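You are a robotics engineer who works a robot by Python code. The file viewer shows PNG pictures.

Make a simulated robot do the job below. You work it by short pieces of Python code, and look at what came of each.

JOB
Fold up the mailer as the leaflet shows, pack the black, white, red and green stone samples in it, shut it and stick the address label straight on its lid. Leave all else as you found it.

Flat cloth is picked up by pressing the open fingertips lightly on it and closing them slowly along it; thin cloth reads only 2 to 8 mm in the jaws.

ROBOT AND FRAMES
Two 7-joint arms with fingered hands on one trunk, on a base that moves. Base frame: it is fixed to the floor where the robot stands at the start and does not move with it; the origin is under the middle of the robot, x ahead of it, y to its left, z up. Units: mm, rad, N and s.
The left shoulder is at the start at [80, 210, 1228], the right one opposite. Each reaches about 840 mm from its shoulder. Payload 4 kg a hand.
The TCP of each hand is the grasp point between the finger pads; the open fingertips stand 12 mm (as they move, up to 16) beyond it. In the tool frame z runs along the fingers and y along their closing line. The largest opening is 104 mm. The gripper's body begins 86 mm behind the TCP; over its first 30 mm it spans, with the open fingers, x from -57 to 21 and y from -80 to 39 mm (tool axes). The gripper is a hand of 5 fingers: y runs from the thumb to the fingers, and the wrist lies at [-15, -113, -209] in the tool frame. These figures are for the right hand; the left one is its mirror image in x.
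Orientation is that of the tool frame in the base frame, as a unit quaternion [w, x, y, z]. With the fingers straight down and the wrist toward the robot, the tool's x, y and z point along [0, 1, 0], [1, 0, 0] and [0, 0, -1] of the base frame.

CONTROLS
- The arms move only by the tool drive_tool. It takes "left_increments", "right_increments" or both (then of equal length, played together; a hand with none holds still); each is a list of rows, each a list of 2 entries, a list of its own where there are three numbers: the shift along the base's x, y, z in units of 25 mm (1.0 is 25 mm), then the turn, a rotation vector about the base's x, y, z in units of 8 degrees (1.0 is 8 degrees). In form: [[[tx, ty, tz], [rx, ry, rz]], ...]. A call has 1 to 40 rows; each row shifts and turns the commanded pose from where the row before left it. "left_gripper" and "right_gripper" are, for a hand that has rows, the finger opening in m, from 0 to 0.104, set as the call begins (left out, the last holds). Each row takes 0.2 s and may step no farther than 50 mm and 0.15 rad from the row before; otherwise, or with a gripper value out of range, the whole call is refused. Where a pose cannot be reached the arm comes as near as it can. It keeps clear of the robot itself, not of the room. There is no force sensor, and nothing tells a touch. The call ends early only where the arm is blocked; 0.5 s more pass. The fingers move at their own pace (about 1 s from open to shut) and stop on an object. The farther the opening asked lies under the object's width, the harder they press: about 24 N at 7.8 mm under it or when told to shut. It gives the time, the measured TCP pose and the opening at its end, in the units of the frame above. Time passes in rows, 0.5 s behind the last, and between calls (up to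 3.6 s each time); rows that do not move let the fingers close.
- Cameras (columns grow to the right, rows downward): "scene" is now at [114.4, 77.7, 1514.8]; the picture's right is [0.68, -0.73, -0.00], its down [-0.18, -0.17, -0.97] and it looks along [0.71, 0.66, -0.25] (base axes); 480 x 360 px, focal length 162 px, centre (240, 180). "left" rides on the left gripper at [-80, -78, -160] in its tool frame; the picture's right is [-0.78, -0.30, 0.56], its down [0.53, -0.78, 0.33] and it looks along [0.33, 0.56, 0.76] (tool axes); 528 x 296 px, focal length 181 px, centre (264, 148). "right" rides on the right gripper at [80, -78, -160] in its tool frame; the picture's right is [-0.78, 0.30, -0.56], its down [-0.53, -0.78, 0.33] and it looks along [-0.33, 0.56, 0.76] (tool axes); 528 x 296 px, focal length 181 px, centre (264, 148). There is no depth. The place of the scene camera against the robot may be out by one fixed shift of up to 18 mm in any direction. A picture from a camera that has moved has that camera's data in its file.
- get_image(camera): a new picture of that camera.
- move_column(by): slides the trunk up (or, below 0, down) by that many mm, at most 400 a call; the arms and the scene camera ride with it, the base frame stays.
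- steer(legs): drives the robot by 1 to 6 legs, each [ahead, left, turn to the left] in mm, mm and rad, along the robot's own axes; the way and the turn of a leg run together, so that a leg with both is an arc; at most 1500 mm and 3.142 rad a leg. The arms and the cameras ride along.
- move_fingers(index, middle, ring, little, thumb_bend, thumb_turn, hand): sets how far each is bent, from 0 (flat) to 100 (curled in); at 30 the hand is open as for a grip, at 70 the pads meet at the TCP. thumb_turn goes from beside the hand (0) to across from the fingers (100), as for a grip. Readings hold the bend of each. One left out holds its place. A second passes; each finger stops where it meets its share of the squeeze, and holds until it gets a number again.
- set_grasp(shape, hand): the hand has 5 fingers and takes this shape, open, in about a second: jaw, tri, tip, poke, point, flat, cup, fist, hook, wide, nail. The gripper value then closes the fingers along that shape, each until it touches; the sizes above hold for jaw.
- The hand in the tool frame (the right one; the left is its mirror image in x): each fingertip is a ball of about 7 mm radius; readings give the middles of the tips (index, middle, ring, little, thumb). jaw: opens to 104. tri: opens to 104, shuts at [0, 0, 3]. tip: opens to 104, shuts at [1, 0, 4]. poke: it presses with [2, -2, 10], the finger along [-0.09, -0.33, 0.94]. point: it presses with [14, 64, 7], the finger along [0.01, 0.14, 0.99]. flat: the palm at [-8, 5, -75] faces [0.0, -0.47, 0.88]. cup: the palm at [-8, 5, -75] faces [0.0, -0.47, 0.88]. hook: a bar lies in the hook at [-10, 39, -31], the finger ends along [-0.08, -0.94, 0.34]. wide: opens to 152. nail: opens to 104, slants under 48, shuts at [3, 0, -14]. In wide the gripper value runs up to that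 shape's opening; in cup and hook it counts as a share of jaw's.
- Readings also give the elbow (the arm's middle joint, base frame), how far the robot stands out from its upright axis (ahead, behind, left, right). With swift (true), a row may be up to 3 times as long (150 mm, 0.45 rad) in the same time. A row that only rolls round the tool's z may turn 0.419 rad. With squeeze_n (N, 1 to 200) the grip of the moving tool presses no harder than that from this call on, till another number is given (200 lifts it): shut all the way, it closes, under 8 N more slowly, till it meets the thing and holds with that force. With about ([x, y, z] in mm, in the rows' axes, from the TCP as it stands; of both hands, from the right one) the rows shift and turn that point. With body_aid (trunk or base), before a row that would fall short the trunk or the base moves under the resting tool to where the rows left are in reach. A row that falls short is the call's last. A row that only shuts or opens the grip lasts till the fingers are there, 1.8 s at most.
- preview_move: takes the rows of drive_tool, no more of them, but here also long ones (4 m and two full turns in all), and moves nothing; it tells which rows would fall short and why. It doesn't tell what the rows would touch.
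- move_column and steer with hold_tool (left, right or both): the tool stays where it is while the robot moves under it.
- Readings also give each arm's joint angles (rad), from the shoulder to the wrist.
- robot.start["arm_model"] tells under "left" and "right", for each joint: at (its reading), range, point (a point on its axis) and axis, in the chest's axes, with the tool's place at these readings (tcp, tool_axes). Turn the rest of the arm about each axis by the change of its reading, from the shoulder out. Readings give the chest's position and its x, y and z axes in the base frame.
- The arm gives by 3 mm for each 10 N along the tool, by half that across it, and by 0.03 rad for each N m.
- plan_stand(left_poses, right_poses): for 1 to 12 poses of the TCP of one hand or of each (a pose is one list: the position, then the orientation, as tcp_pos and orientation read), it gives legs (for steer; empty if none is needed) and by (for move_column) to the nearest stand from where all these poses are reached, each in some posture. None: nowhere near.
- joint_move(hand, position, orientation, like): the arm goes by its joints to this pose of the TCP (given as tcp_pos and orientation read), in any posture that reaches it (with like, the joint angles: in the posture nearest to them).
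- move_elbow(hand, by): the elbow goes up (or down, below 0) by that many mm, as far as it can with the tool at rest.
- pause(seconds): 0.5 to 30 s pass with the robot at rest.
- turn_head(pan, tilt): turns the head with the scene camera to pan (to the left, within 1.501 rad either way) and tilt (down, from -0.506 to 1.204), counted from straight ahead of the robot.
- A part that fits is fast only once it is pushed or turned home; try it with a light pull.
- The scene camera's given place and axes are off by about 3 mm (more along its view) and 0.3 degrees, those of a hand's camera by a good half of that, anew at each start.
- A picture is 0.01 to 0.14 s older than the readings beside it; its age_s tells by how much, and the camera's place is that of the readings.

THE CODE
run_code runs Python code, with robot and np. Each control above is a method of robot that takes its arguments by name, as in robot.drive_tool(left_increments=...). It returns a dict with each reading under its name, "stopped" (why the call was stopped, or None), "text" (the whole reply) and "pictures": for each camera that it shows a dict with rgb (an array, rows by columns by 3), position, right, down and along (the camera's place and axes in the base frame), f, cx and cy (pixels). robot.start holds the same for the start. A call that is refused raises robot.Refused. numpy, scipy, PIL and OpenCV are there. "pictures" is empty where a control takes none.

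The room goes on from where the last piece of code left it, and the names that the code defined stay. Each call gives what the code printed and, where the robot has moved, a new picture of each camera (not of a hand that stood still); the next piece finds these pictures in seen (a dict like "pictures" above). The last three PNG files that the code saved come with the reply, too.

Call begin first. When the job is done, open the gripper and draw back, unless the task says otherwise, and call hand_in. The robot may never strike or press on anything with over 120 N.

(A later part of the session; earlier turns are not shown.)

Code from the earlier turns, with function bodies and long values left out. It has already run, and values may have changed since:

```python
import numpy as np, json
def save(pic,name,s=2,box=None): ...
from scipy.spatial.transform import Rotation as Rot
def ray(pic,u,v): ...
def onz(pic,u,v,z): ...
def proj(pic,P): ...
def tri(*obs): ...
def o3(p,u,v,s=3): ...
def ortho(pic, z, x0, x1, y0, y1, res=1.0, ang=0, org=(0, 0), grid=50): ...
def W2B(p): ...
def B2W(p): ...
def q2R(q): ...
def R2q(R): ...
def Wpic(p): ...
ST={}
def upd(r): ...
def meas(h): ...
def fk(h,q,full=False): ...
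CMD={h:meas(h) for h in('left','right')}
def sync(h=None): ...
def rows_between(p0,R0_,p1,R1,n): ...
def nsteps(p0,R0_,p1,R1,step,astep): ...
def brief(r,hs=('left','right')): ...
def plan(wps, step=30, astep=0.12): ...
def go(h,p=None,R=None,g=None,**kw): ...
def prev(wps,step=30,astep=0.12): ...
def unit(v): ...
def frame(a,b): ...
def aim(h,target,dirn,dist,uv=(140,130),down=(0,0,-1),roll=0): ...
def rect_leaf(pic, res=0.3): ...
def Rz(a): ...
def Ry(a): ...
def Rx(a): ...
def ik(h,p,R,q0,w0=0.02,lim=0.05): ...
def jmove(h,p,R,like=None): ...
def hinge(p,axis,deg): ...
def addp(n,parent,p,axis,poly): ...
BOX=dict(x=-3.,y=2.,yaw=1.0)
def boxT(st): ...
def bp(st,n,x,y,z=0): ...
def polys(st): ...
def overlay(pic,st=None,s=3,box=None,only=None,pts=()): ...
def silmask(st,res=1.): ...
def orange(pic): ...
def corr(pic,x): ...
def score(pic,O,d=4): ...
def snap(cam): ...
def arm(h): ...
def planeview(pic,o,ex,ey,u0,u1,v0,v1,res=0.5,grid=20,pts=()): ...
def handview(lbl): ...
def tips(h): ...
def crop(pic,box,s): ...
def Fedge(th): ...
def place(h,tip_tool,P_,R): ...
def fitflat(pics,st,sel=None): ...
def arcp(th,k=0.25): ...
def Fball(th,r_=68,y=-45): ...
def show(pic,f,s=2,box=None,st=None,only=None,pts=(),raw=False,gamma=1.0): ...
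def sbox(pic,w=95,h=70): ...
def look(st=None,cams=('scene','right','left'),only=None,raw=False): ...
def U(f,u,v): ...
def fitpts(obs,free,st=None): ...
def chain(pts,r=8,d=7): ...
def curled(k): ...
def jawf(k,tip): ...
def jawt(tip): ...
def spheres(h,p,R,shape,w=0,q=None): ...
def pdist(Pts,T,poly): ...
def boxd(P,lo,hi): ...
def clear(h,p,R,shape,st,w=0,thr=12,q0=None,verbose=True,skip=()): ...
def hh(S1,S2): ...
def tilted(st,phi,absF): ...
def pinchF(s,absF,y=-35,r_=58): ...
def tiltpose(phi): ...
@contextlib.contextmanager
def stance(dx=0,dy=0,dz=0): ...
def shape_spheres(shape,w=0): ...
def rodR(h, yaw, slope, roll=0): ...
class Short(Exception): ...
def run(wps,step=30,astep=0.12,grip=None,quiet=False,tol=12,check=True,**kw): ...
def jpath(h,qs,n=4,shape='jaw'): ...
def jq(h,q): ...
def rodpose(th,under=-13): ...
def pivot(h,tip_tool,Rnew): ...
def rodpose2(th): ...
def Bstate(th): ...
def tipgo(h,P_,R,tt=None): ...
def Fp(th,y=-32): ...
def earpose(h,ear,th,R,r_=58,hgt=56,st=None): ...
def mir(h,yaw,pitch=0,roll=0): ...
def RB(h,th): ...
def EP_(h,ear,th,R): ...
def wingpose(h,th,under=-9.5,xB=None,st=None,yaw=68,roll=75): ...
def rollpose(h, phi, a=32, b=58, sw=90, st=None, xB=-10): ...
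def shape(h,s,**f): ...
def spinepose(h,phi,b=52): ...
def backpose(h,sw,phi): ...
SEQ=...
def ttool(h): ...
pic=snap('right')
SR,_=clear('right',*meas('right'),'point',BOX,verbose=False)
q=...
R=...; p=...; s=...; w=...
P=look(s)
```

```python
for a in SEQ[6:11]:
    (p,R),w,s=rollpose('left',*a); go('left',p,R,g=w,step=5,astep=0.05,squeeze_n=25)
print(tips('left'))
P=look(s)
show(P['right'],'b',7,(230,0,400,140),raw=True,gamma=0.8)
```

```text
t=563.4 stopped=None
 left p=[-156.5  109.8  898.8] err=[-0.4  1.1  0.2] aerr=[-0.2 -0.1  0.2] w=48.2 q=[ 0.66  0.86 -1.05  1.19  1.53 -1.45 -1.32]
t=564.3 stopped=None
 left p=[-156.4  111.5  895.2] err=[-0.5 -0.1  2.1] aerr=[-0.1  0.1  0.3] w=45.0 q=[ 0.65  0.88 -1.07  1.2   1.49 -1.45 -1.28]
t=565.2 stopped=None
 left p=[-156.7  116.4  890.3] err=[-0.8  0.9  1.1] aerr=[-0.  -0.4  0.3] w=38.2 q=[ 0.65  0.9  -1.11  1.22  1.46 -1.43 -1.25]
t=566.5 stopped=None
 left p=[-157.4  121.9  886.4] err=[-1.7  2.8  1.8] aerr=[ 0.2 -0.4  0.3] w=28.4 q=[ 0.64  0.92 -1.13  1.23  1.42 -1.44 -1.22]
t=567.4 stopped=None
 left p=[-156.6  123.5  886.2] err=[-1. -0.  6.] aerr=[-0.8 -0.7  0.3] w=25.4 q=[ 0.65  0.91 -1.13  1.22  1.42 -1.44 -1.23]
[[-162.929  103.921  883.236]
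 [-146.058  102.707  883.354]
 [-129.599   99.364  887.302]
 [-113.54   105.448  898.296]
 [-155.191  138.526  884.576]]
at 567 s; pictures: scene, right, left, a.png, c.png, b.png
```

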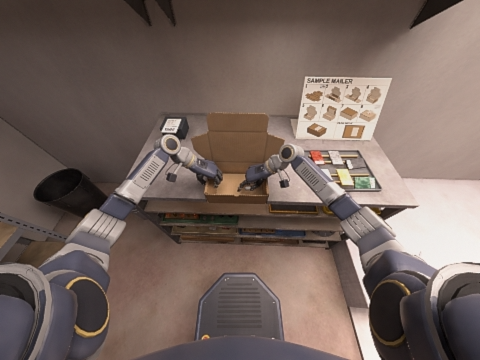

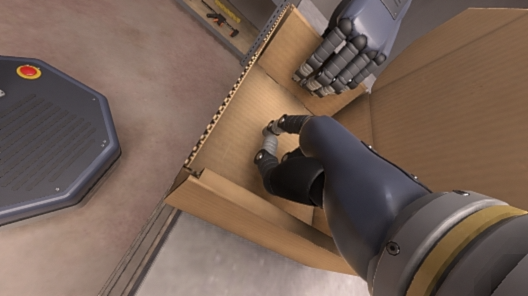

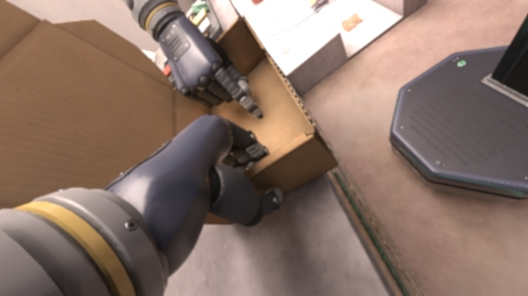

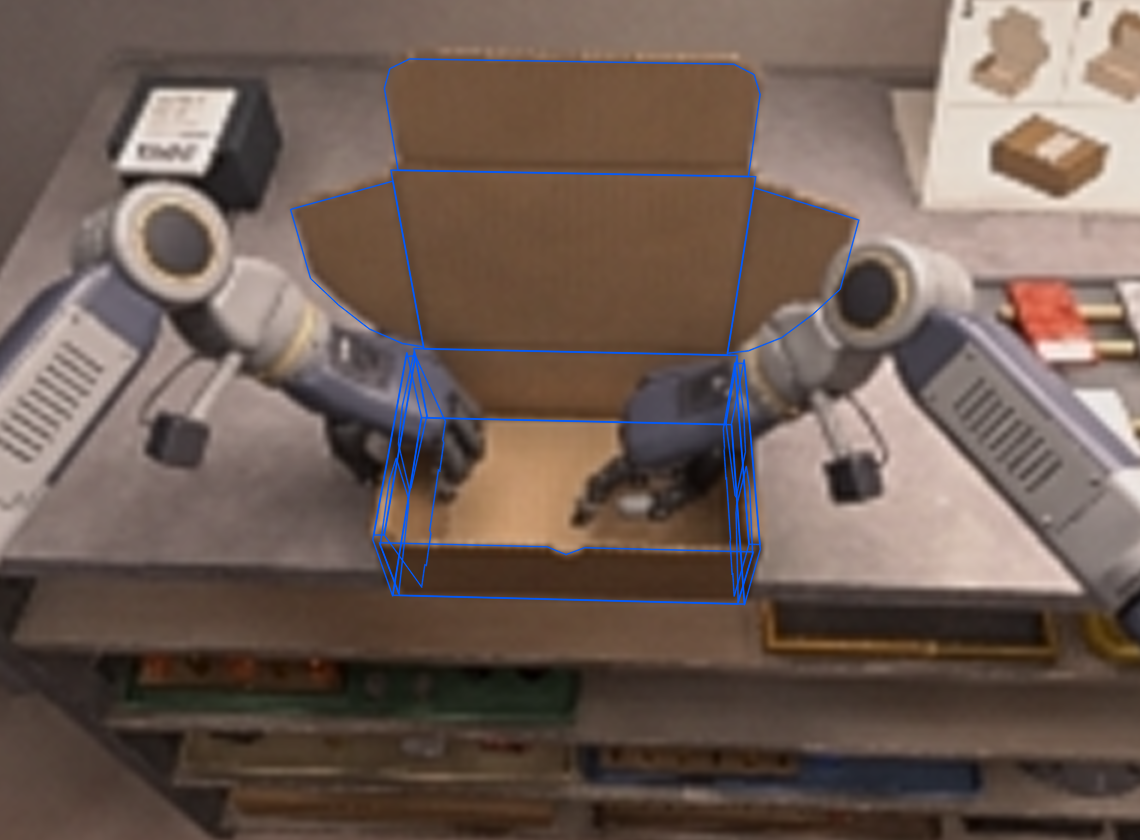

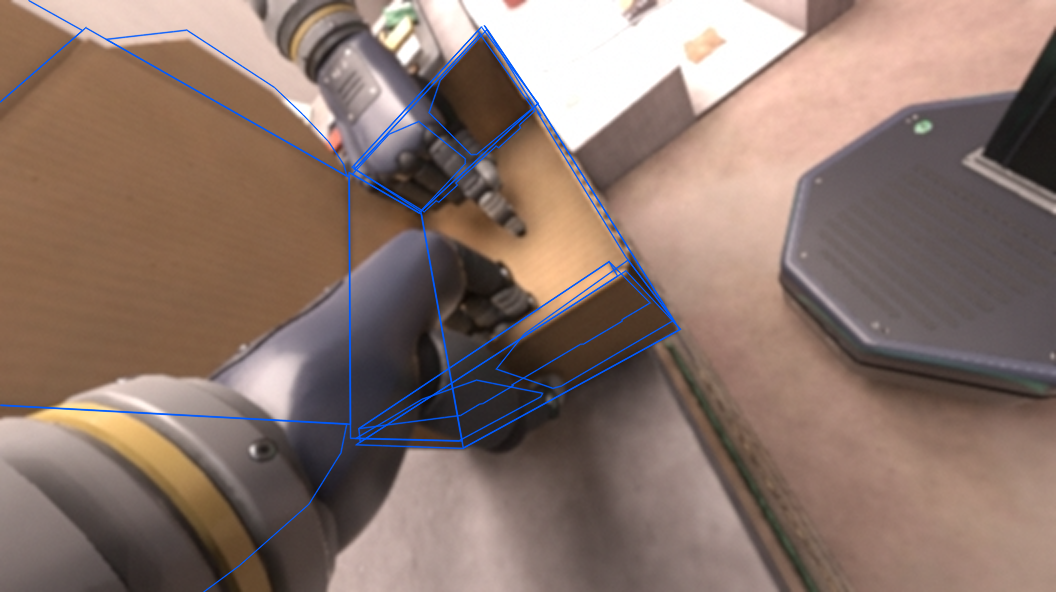

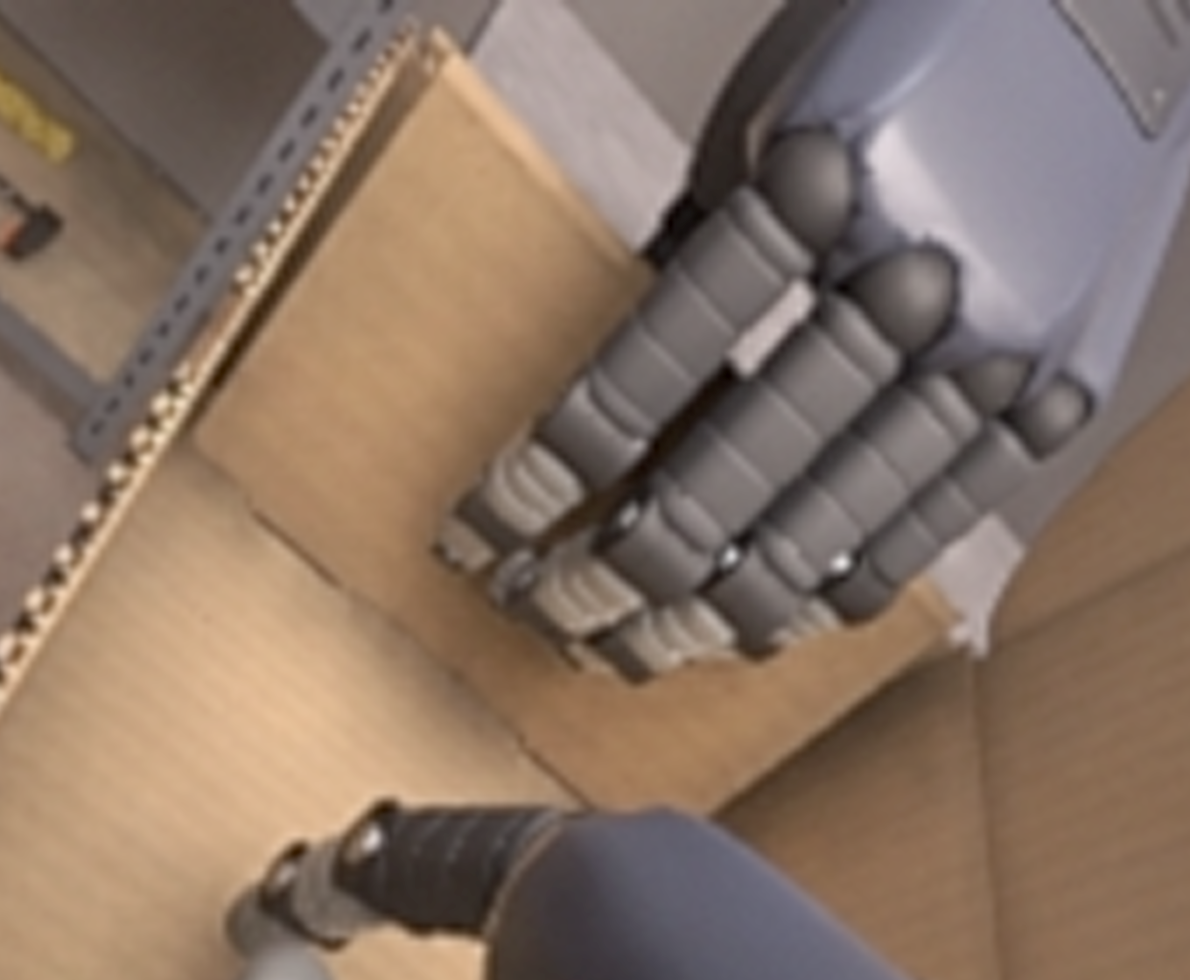

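```python
p,R=CMD['left']; print(p, R)
go('left',p+[0,-3,4],R,g=36,step=4); upd(robot.pause(seconds=0.5))
R=mir('left',-90); p=bp(BOX,'base',-10,114,22)
go('left',p,R,step=4,astep=0.04); print(tips('left'))
go('left',p+[0,3,0],R,g=0,squeeze_n=35); upd(robot.pause(seconds=1.0)); print(tips('left'),ST['left_opening'] if 'left_opening' in ST else [k for k in ST])
show(snap('right'),'a',7,(230,0,400,140),raw=True,gamma=0.8)
```

```text
[-155.541  123.498  880.248] [[ 0.999 -0.035 -0.   ]
 [-0.035 -0.999 -0.003]
 [-0.     0.003 -1.   ]]
t=569.0 stopped=None
 left p=[-157.4  124.   883.7] err=[-1.8  3.5 -0.5] aerr=[-0.3 -0.4  0.3] w=36.3 q=[ 0.64  0.91 -1.13  1.23  1.41 -1.44 -1.22]
t=570.6 stopped=None
 left p=[-156.7  123.1  874.4] err=[-1.1  1.7  1.4] aerr=[-0.4 -0.3  0.1] w=35.1 q=[ 0.64  0.9  -1.14  1.21  1.4  -1.42 -1.24]
[[-164.014   99.8    870.922]
 [-145.343   98.699  871.624]
 [-129.774   98.119  875.506]
 [-115.276   99.727  887.169]
 [-156.131  142.578  872.37 ]]
t=571.3 stopped=None
 left p=[-157.9  124.7  873.4] err=[-2.3  0.3  0.4] aerr=[ 0.1 -0.4 -0.1] w=32.1 q=[ 0.64  0.9  -1.14  1.21  1.4  -1.43 -1.24]
[[-163.784  104.284  869.932]
 [-146.483  104.022  869.939]
 [-129.201  103.758  872.947]
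 [-115.223  105.091  884.636]
 [-157.065  139.081  872.011]] ['stopped', 'clock', 'left_tcp_pos', 'left_orientation', 'left_grip_width', 'left_shape', 'left_bend', 'left_fingertips', 'left_joint angles', 'left_elbow', 'right_tcp_pos', 'right_orientation', 'right_grip_width', 'right_shape', 'right_bend', 'right_fingertips', 'right_joint angles', 'right_elbow', 'trunk travel left (down, up)', 'robot x, y, heading', 'stands out', 'chest position', 'chest axes', 'head pan, tilt', "right joints allow a turn about the tool's z of", "left joints allow a turn about the tool's z of", 'right hand out of reach, approached as far as the arm can']
at 573 s; pictures: scene, left, a.png
```

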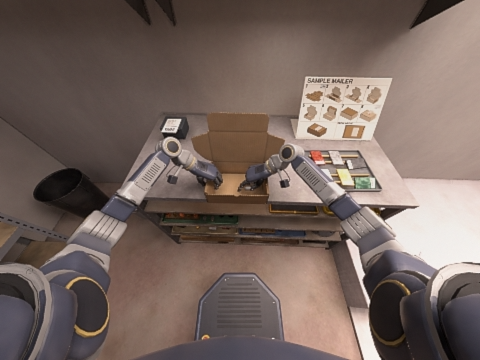

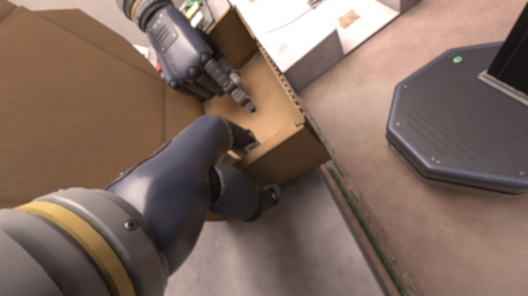

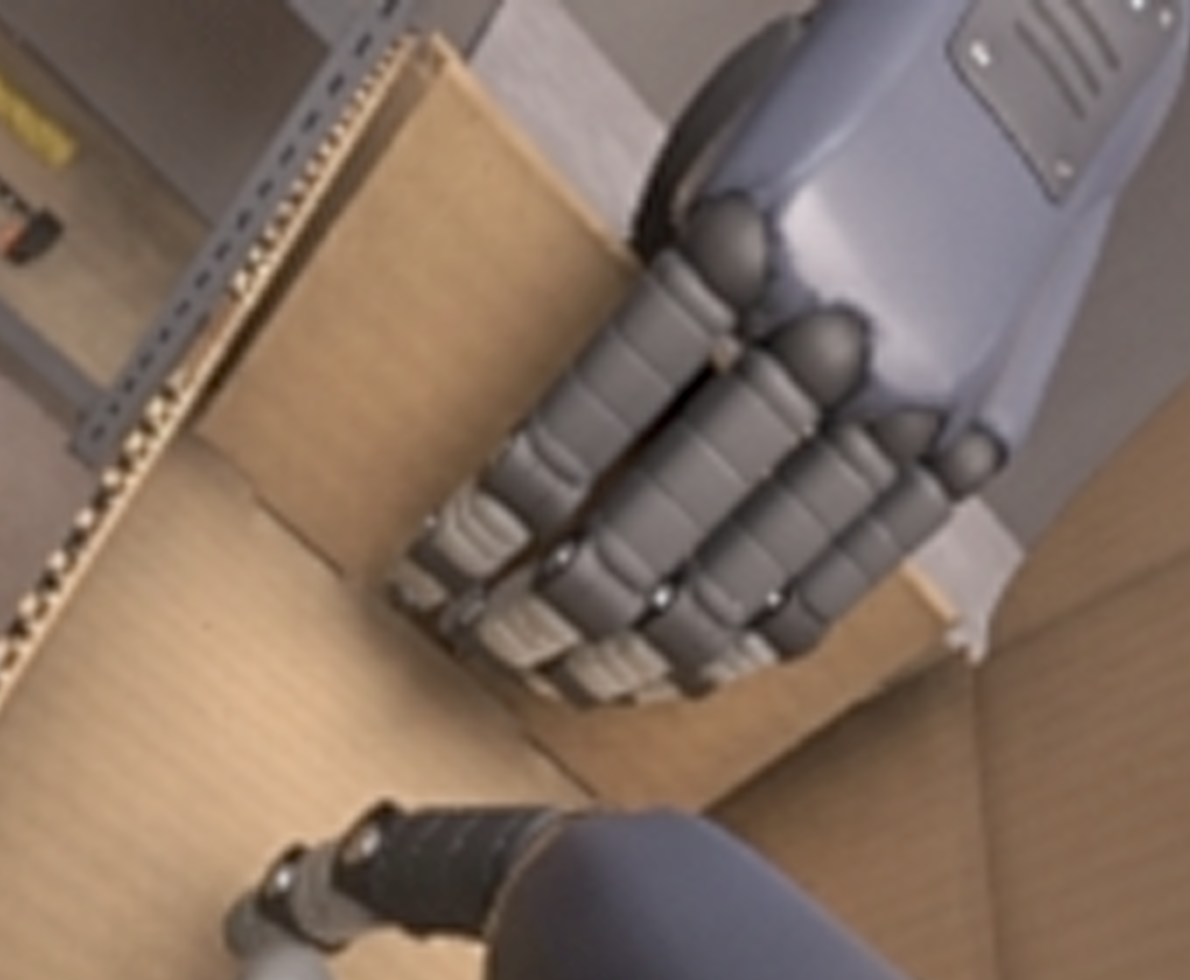

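```python
for i in range(5):
    tt=ttool('left')[4]
    xb=Rz(BOX['yaw'])@[1,0,0]
    p,R=pivot('left',tt,Rot.from_rotvec(-np.radians(3)*xb).as_matrix()@CMD['left'][1])
    go('left',p+[0,1.0,0.3],R,step=3,astep=0.03)
    t=tips('left'); print(np.round(t[[0,1,4]],1).tolist())
    if ST['left_grip_width']<12.5: break
show(snap('right'),'a',7,(230,0,400,140),raw=True,gamma=0.8)
```

```text
t=574.1 stopped=None
 left p=[-156.9  130.1  871.9] err=[-1.3  4.7 -2. ] aerr=[ 0.5 -0.3 -0.1] w=22.7 q=[ 0.66  0.88 -1.12  1.19  1.43 -1.44 -1.29]
[[-163.6, 110.4, 870.2], [-147.9, 108.5, 869.8], [-157.8, 138.5, 870.4]]
t=575.3 stopped=None
 left p=[-156.2  130.6  872.3] err=[-0.6  4.1 -2.3] aerr=[ 0.3 -0.   0.2] w=19.1 q=[ 0.67  0.87 -1.09  1.16  1.47 -1.44 -1.34]
[[-162.8, 112.6, 870.9], [-145.6, 111.3, 871.3], [-155.4, 136.8, 871.4]]
t=576.6 stopped=None
 left p=[-156.   130.8  872.5] err=[-0.4  3.2 -2.7] aerr=[ 0.4 -0.2 -0.2] w=14.2 q=[ 0.68  0.85 -1.07  1.14  1.5  -1.45 -1.38]
[[-162.4, 115.7, 871.5], [-145.7, 113.9, 873.2], [-156.2, 135.1, 871.3]]
t=577.5 stopped=None
 left p=[-156.3  130.8  872.5] err=[-0.7  2.1 -3.2] aerr=[ 1.1  0.1 -0.5] w=13.8 q=[ 0.68  0.84 -1.05  1.11  1.53 -1.46 -1.42]
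[[-162.8, 115.7, 872.1], [-146.2, 113.9, 873.8], [-156.5, 135.0, 871.2]]
t=578.4 stopped=None
 left p=[-157.8  132.6  872.7] err=[-2.2  2.9 -3.6] aerr=[ 1.4  0.1 -0.4] w=13.4 q=[ 0.69  0.84 -1.06  1.09  1.58 -1.46 -1.46]
[[-164.6, 118.5, 872.9], [-147.6, 116.8, 874.6], [-158.4, 136.7, 870.3]]
at 578 s; pictures: scene, right, left, a.png
```

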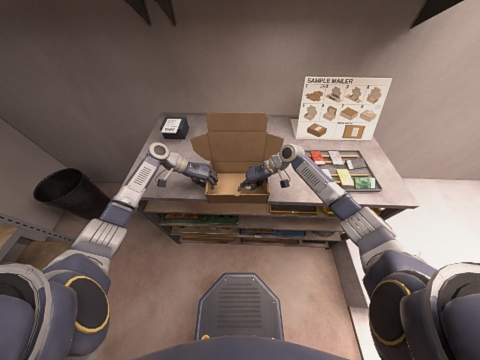

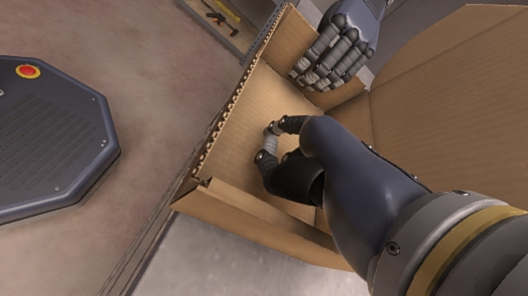

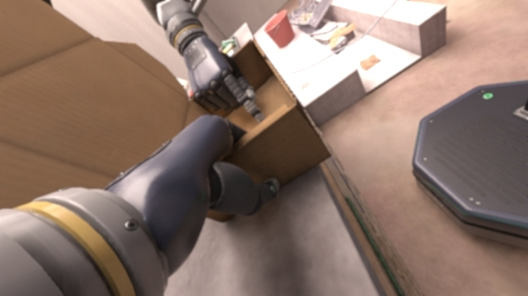

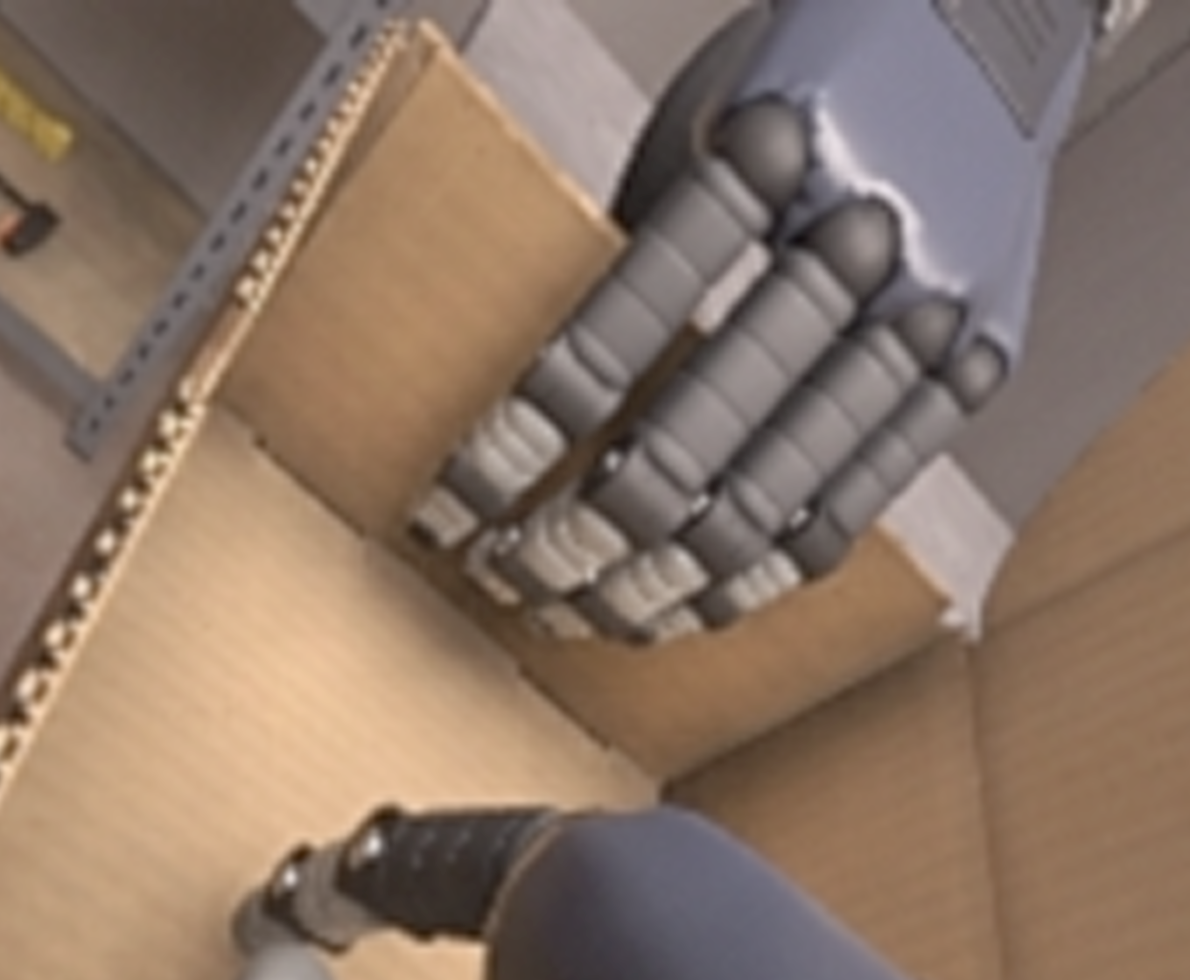

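```python
for a in (7,7):
    tt=ttool('left')[4]
    p,R=pivot('left',tt,Rot.from_rotvec(np.radians(a)*xb).as_matrix()@CMD['left'][1])
    go('left',p+[0,-1.0,-1.8],R,step=3,astep=0.04)
    print(np.round(tips('left')[[0,1,4]],1).tolist())
go('left',CMD['left'][0]+[0,0,0.5],CMD['left'][1],g=40); upd(robot.pause(seconds=1.0))
show(snap('right'),'a',7,(230,0,400,140),raw=True,gamma=0.8)
```

```text
t=579.7 stopped=None
 left p=[-154.8  132.4  873.3] err=[ 0.8  4.  -0.7] aerr=[ 0.  -0.1  0.2] w=11.6 q=[ 0.68  0.86 -1.09  1.15  1.5  -1.44 -1.37]
[[-161.5, 118.3, 872.1], [-144.5, 116.6, 873.8], [-155.5, 136.7, 871.3]]
t=581.0 stopped=None
 left p=[-156.5  131.4  873.7] err=[-0.8  4.2  2.1] aerr=[-0.4 -0.3 -0.1] w=11.5 q=[ 0.65  0.89 -1.13  1.19  1.42 -1.43 -1.27]
[[-163.3, 118.4, 871.3], [-146.0, 117.2, 871.9], [-157.1, 135.9, 872.2]]
t=582.5 stopped=None
 left p=[-156.1  127.3  872.6] err=[-0.5  0.1  0.5] aerr=[-0.1 -0.1  0. ] w=41.3 q=[ 0.65  0.89 -1.13  1.19  1.42 -1.43 -1.27]
at 583 s; pictures: scene, left, a.png
```

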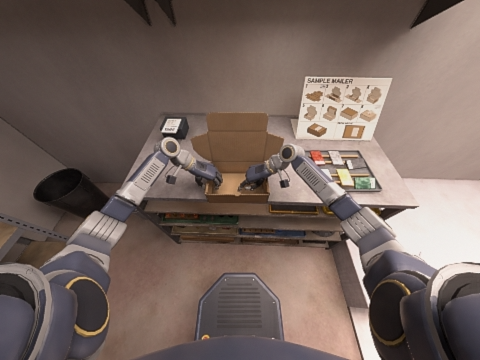

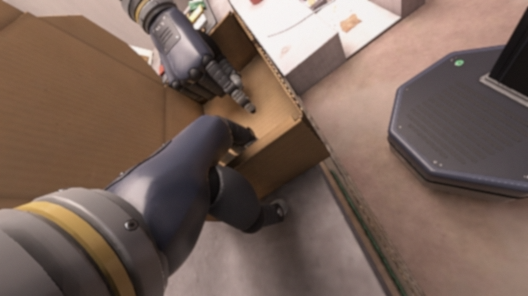

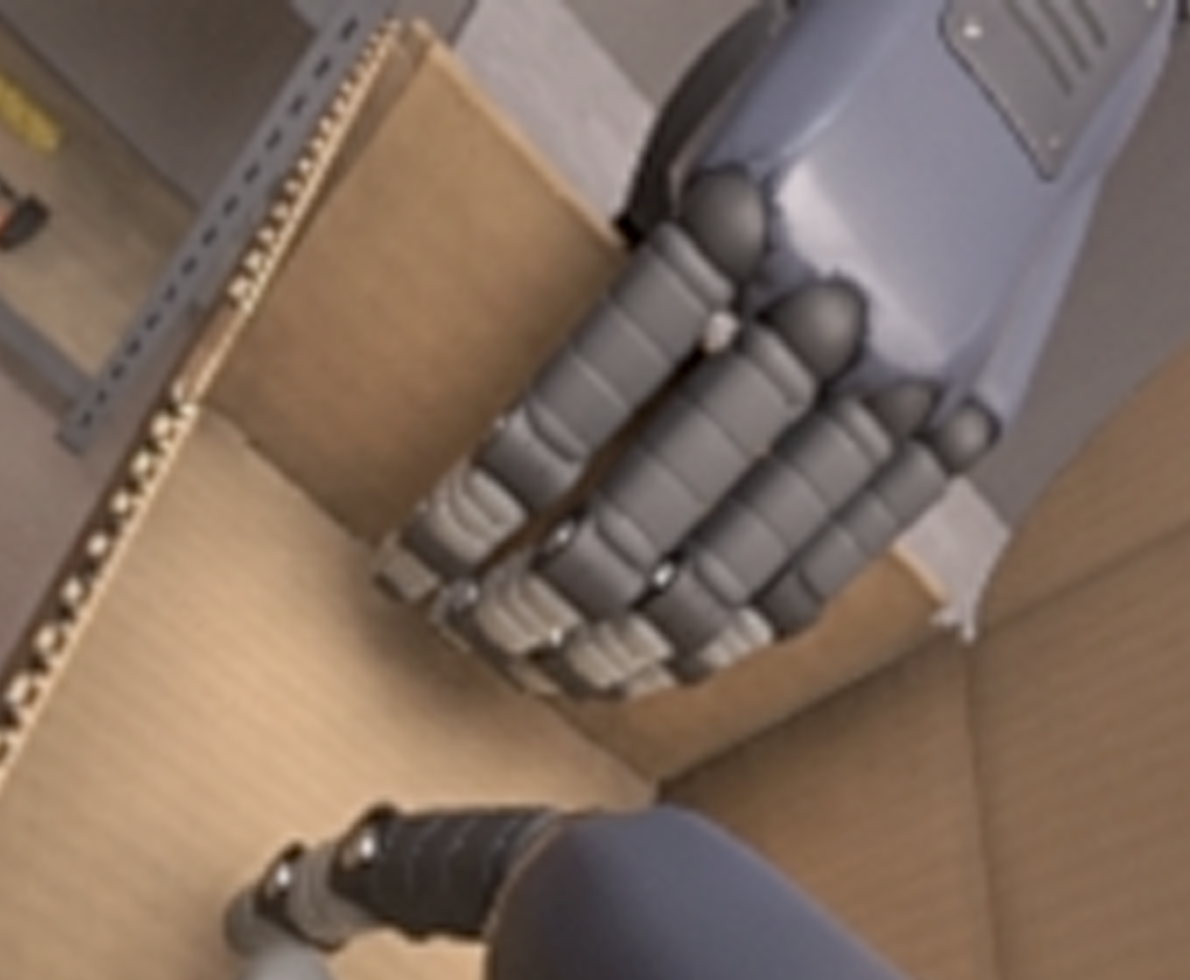

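```python
BOX.update(sL=90,pL=90,iL=90)
go('left',CMD['left'][0]+[0,0,115],CMD['left'][1],step=15)
go('left',CMD['left'][0]+[-10,70,40],CMD['left'][1])
show(snap('right'),'b',7,(230,0,400,140),raw=True,gamma=0.8)
go('right',CMD['right'][0]+[0,0,140],CMD['right'][1],step=15)
go('right',CMD['right'][0]+[-10,-110,40],CMD['right'][1])
sync()
P={c:snap(c) for c in ('scene','right','left')}
show(P['scene'],'a',6,sbox(P['scene']),BOX); show(P['left'],'c',4,(200,40,430,250),BOX)
```

```text
t=585.5 stopped=None
 left p=[-157.2  127.7  987.4] err=[-1.6  0.5  0.3] aerr=[-0.1 -0.1  0. ] w=41.3 q=[ 0.64  1.08 -1.04  1.33  1.53 -1.58 -1.05]
t=586.7 stopped=None
 left p=[-164.4  198.3 1027.2] err=[1.2 1.1 0.1] aerr=[-0.2 -0.1  0. ] w=41.3 q=[ 0.78  1.15 -0.98  1.33  1.62 -1.73 -1.12]
t=589.1 stopped=None
 right p=[-156.5  -63.   990.9] err=[-0.1  1.3  0.8] aerr=[ 0.1 -0.2  0. ] w=0.0 q=[ 0.51  1.09 -1.06  1.36  1.46 -1.48 -0.86]
t=590.4 stopped=None
 right p=[-169.3 -173.  1031.3] err=[-2.9  1.3  1.2] aerr=[ 0.2 -0.4  0.1] w=0.0 q=[ 0.75  1.15 -0.99  1.4   1.59 -1.68 -0.99]
at 590 s; pictures: scene, right, left, b.png, a.png, c.png
```

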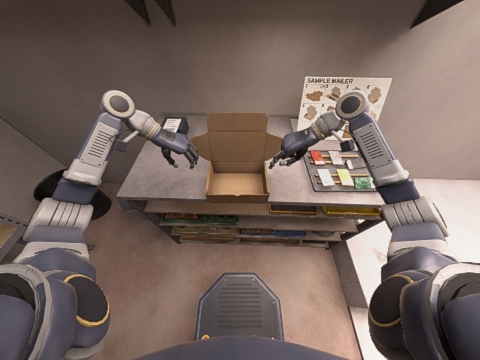

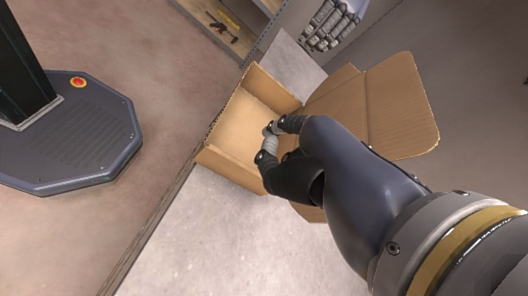

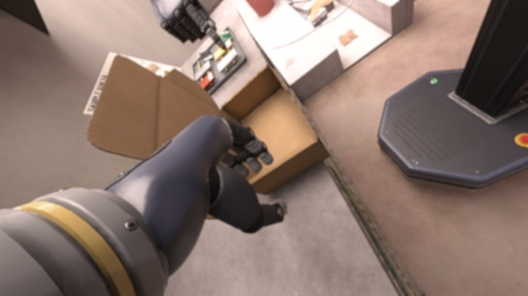

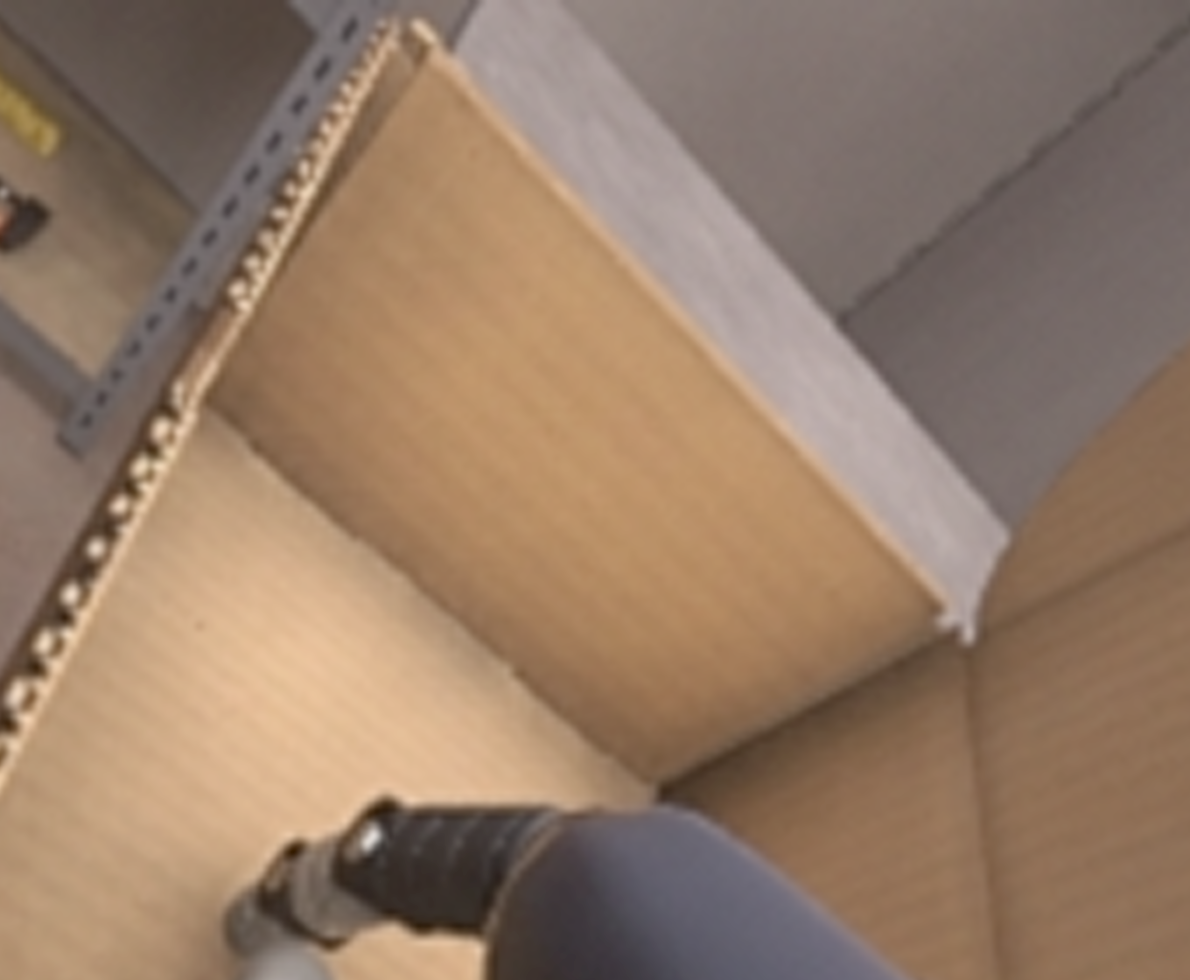

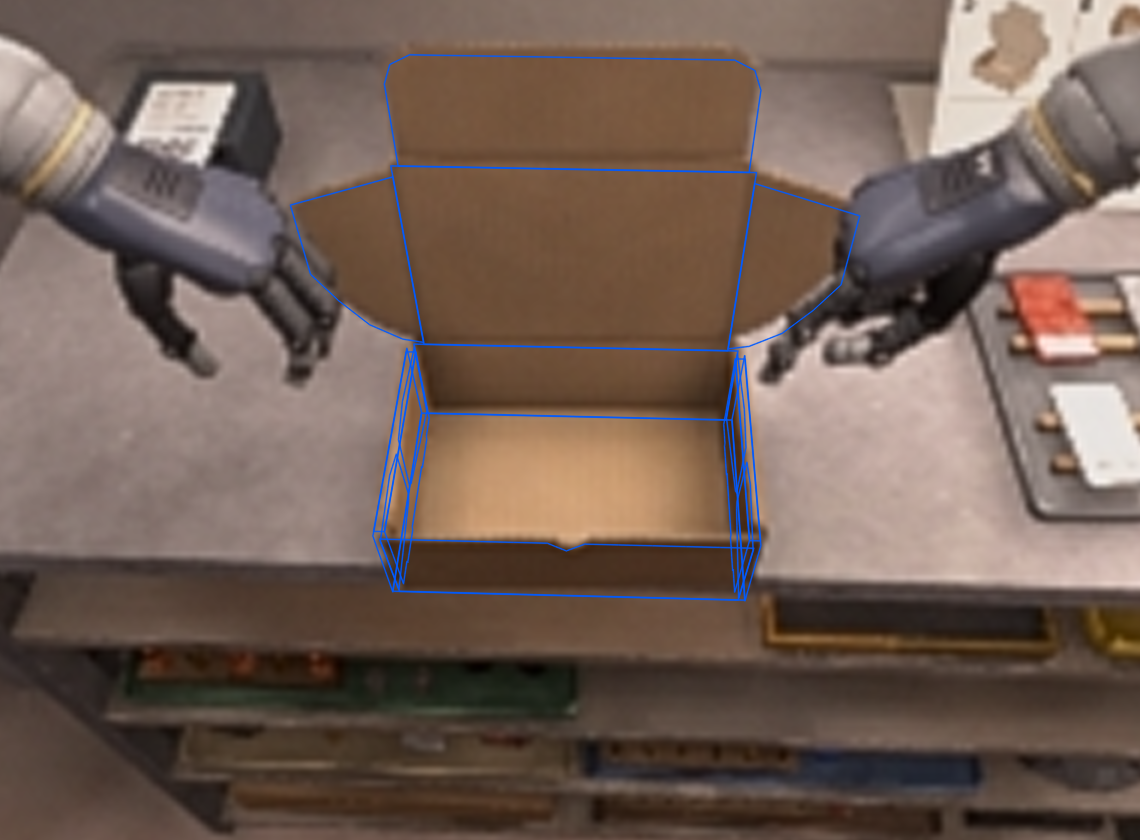

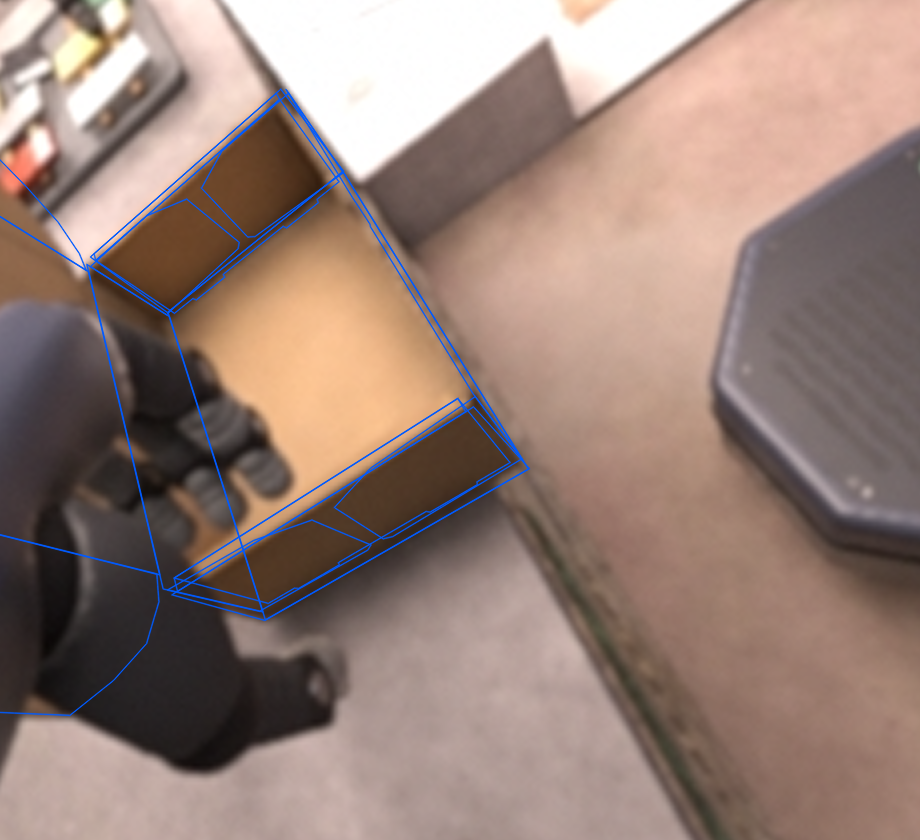

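```python
BOX.update(x=-144.5,y=6,yaw=-1.3)
shape('right','jaw')
Rl=mir('left',-90); Rr=mir('right',-90)
pl=bp(BOX,'base',-12,120.5,48); pr=bp(BOX,'base',-12,-120.5,48)
run({'left':[(pl+[0,0,85],Rl)],'right':[(pr+[0,0,85],Rr)]},grip={'left':42,'right':42})
run({'left':[(pl,Rl)],'right':[(pr,Rr)]},step=15)
run({'left':[(pl+[0,0,.2],Rl)],'right':[(pr+[0,0,.2],Rr)]},grip={'left':3,'right':3},squeeze_n=12); upd(robot.pause(seconds=1.2))
print(tips('left')[[0,1,4]],tips('right')[[0,1,4]])
tg=dict(BOX,x=-104,yaw=0)
pl2=bp(tg,'base',-12,120.5,49); pr2=bp(tg,'base',-12,-120.5,49)
run({'left':[(pl2,Rz(1.3)@Rl)],'right':[(pr2,Rz(1.3)@Rr)]},step=6)
run({'left':[(pl2-[0,0,1],Rz(1.3)@Rl)],'right':[(pr2-[0,0,1],Rz(1.3)@Rr)]},grip={'left':42,'right':42}); upd(robot.pause(seconds=1.0))
run({'left':[(pl2+[-15,0,85],Rl),(pl2+[-50,80,125],Rl)],'right':[(pr2+[-15,0,85],Rr),(pr2+[-50,-80,125],Rr)]},step=20)
BOX.update(tg); P=look(BOX)
for uv in [(335,243),(345,290),(352,330),(360,355),(197,340),(283,335),(240,273)]: print(uv, np.round(onz(P['scene'],uv,0)))
print(ST['stands out'])
```

```text
t=594.6 stopped=None
 left p=[-155.4  127.7  985.3] err=[-1.6  1.   1.3] aerr=[ 0.   0.1 -0.2] w=43.1 q=[ 0.64  1.08 -1.04  1.33  1.51 -1.59 -1.04]
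 right p=[-159.3 -115.   982.2] err=[-0.  -0.8 -1.8] aerr=[-0.2  0.3 -0.2] w=41.5 q=[ 0.62  1.07 -1.05  1.36  1.49 -1.55 -0.97]
t=596.5 stopped=None
 left p=[-156.   129.   899.3] err=[-2.2  2.3  0.3] aerr=[ 0.   0.1 -0.2] w=43.1 q=[ 0.65  0.94 -1.12  1.25  1.42 -1.47 -1.19]
 right p=[-157.7 -113.4  897.3] err=[ 1.5  0.8 -1.7] aerr=[-0.2  0.3 -0.2] w=43.0 q=[ 0.63  0.93 -1.13  1.27  1.4  -1.43 -1.12]
t=599.0 stopped=None
 left p=[-155.4  126.6  900. ] err=[-1.6 -0.2  0.8] aerr=[-0.1  0.1 -0.3] w=7.9 q=[ 0.65  0.94 -1.12  1.25  1.42 -1.47 -1.19]
 right p=[-157.5 -112.4  898.8] err=[ 1.7  1.8 -0.4] aerr=[0.  0.3 0. ] w=6.6 q=[ 0.63  0.93 -1.13  1.27  1.4  -1.43 -1.12]
[[-161.909  117.265  895.83 ]
 [-145.347  115.594  896.695]
 [-155.56   136.295  897.784]] [[-162.975 -103.238  894.622]
 [-146.065 -102.881  894.416]
 [-157.679 -123.946  896.912]]
t=602.1 stopped=None
 left p=[-116.1  128.   901.2] err=[-0.1  1.5  1.2] aerr=[ 0.1 -0.1 -0.2] w=8.1 q=[ 0.55  1.02 -1.09  1.06  1.47 -1.43 -1.24]
 right p=[-113.5 -113.7  897.5] err=[ 2.5  0.8 -2.5] aerr=[0.2 0.3 0.2] w=6.6 q=[ 0.5   1.03 -1.08  1.03  1.47 -1.42 -1.24]
t=602.8 stopped=None
 left p=[-116.3  128.   900.9] err=[-0.3  1.5  1.9] aerr=[ 0.1 -0.1 -0. ] w=11.3 q=[ 0.55  1.02 -1.09  1.06  1.47 -1.43 -1.24]
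 right p=[-114.9 -114.1  898.1] err=[ 1.1  0.4 -0.9] aerr=[ 0.   0.1 -0. ] w=11.2 q=[ 0.5   1.02 -1.09  1.03  1.47 -1.42 -1.24]
t=606.6 stopped=None
 left p=[-168.1  208.8 1025.8] err=[-2.1  2.3  0.8] aerr=[ 0.1 -0.4  0.4] w=40.3 q=[ 0.79  1.14 -0.97  1.35  1.59 -1.75 -1.11]
 right p=[-163.7 -194.3 1024.5] err=[ 2.3  0.2 -0.5] aerr=[0.2 0.3 0.1] w=42.5 q=[ 0.76  1.15 -0.99  1.34  1.59 -1.7  -1.06]
Traceback (most recent call last):
  File "code118", line 15, in <module>
    for uv in [(335,243),(345,290),(352,330),(360,355),(197,340),(283,335),(240,273)]: print(uv, np.round(onz(P['scene'],uv,0)))
                                                                                                          ~~~^^^^^^^^^^^^^^^^^
TypeError: onz() missing 1 required positional argument: 'z'
at 607 s; pictures: scene, right, left, a.png, b.png, c.png
```

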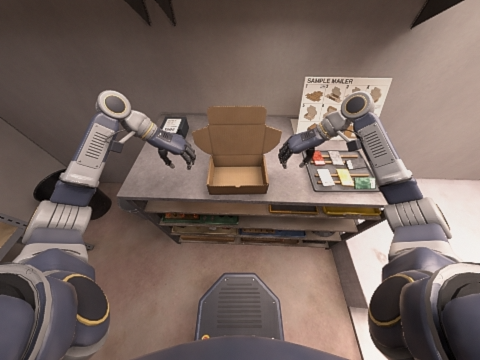

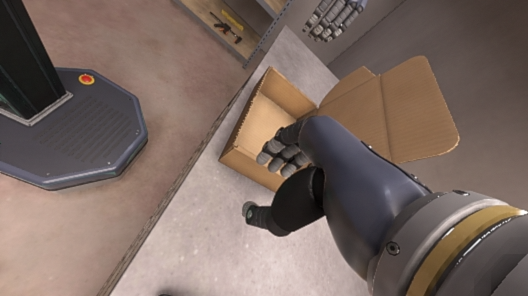

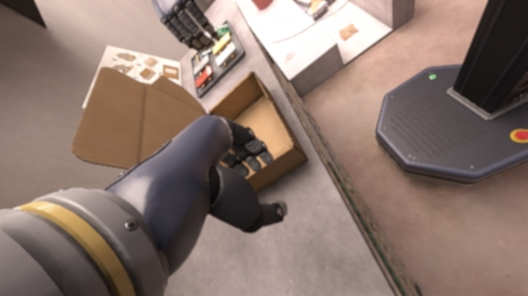

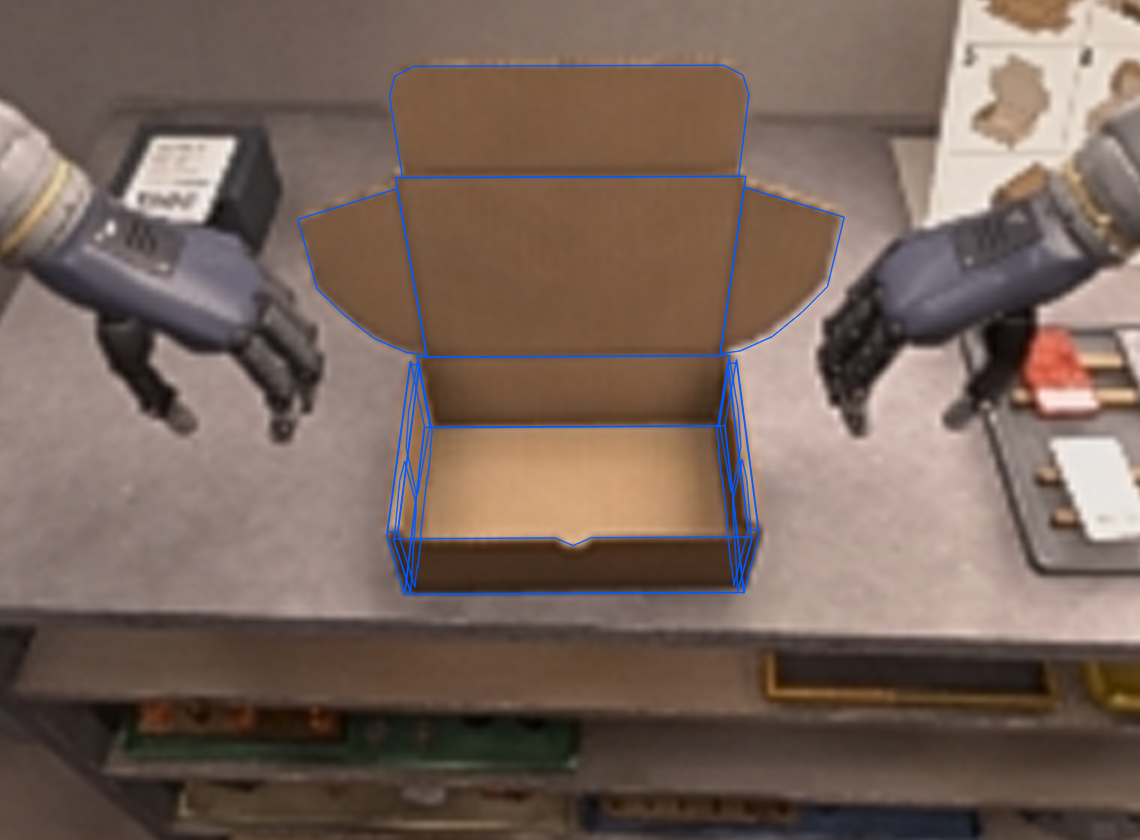

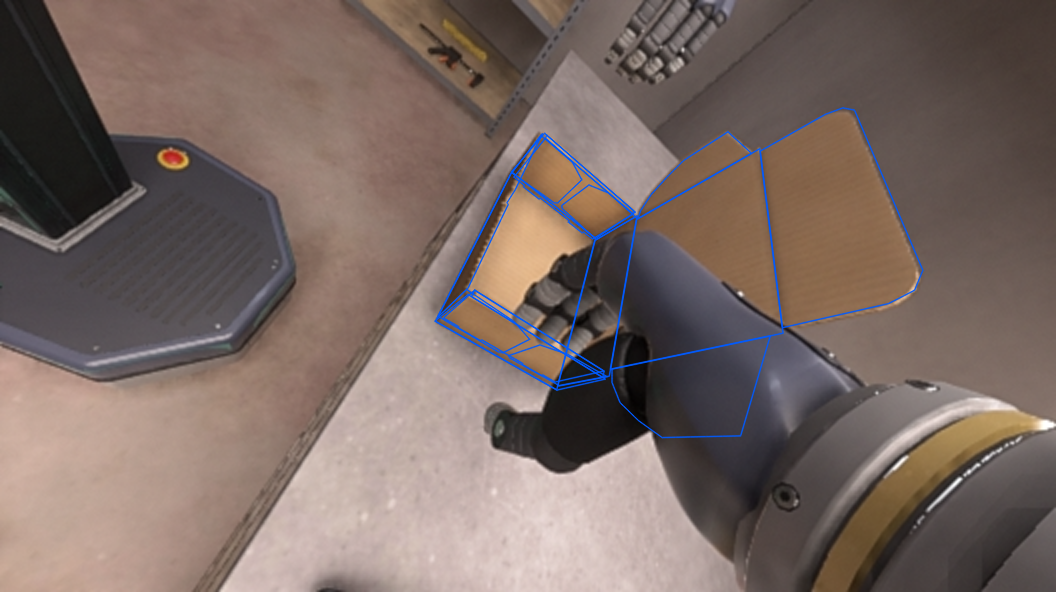

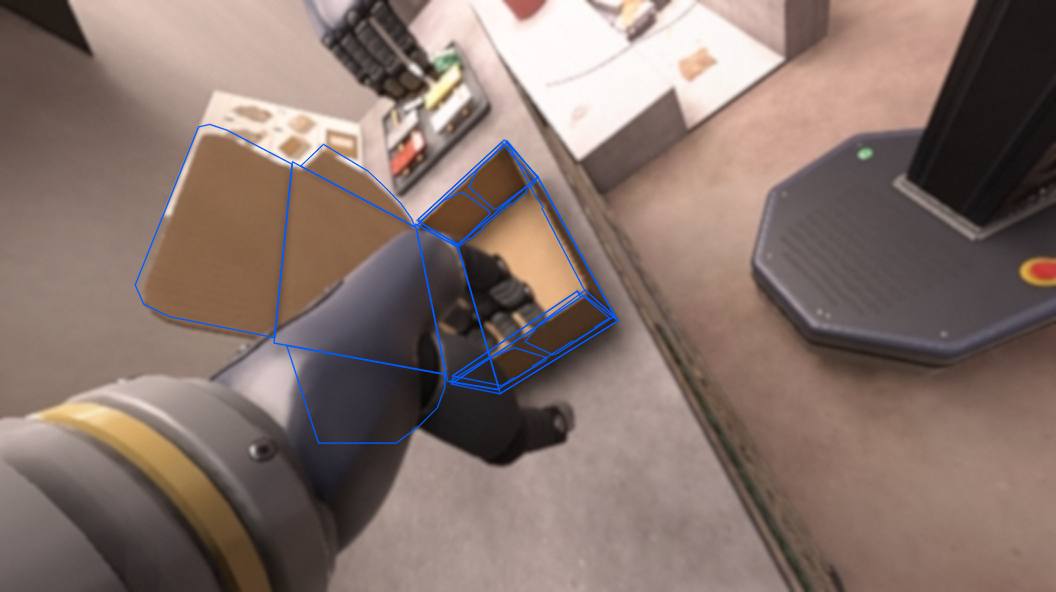

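```python
for uv in [(335,243),(345,290),(352,330),(360,355),(197,340),(283,335),(240,273)]: print(uv, np.round(onz(P['scene'],*uv,0)))
for uv in [(604,193),(688,133),(783,63)]: print(uv, np.round(onz(P['left'],uv[0]/2,uv[1]/2,0)))
print(ST['stands out'],ST['robot x, y, heading'],ST['trunk travel left (down, up)'])
show(P['scene'],'a',2.5,None,raw=True)
```

```text
(335, 243) [-177. -832.    0.]
(345, 290) [-516. -790.    0.]
(352, 330) [-738. -752.    0.]
(360, 355) [-855. -755.    0.]
(197, 340) [-780.  281.    0.]
(283, 335) [-760. -285.    0.]
(240, 273) [-400.   -3.    0.]
(604, 193) [-232. -793.    0.]
(688, 133) [-606. -776.    0.]
(783, 63) [-962. -767.    0.]
[567.0, 270.0, 485.0, 482.0] [232.2, -156.9, 0.264] [-613.0, 227.0]
@contextlib.contextmanager
at 607 s; pictures: a.png
```

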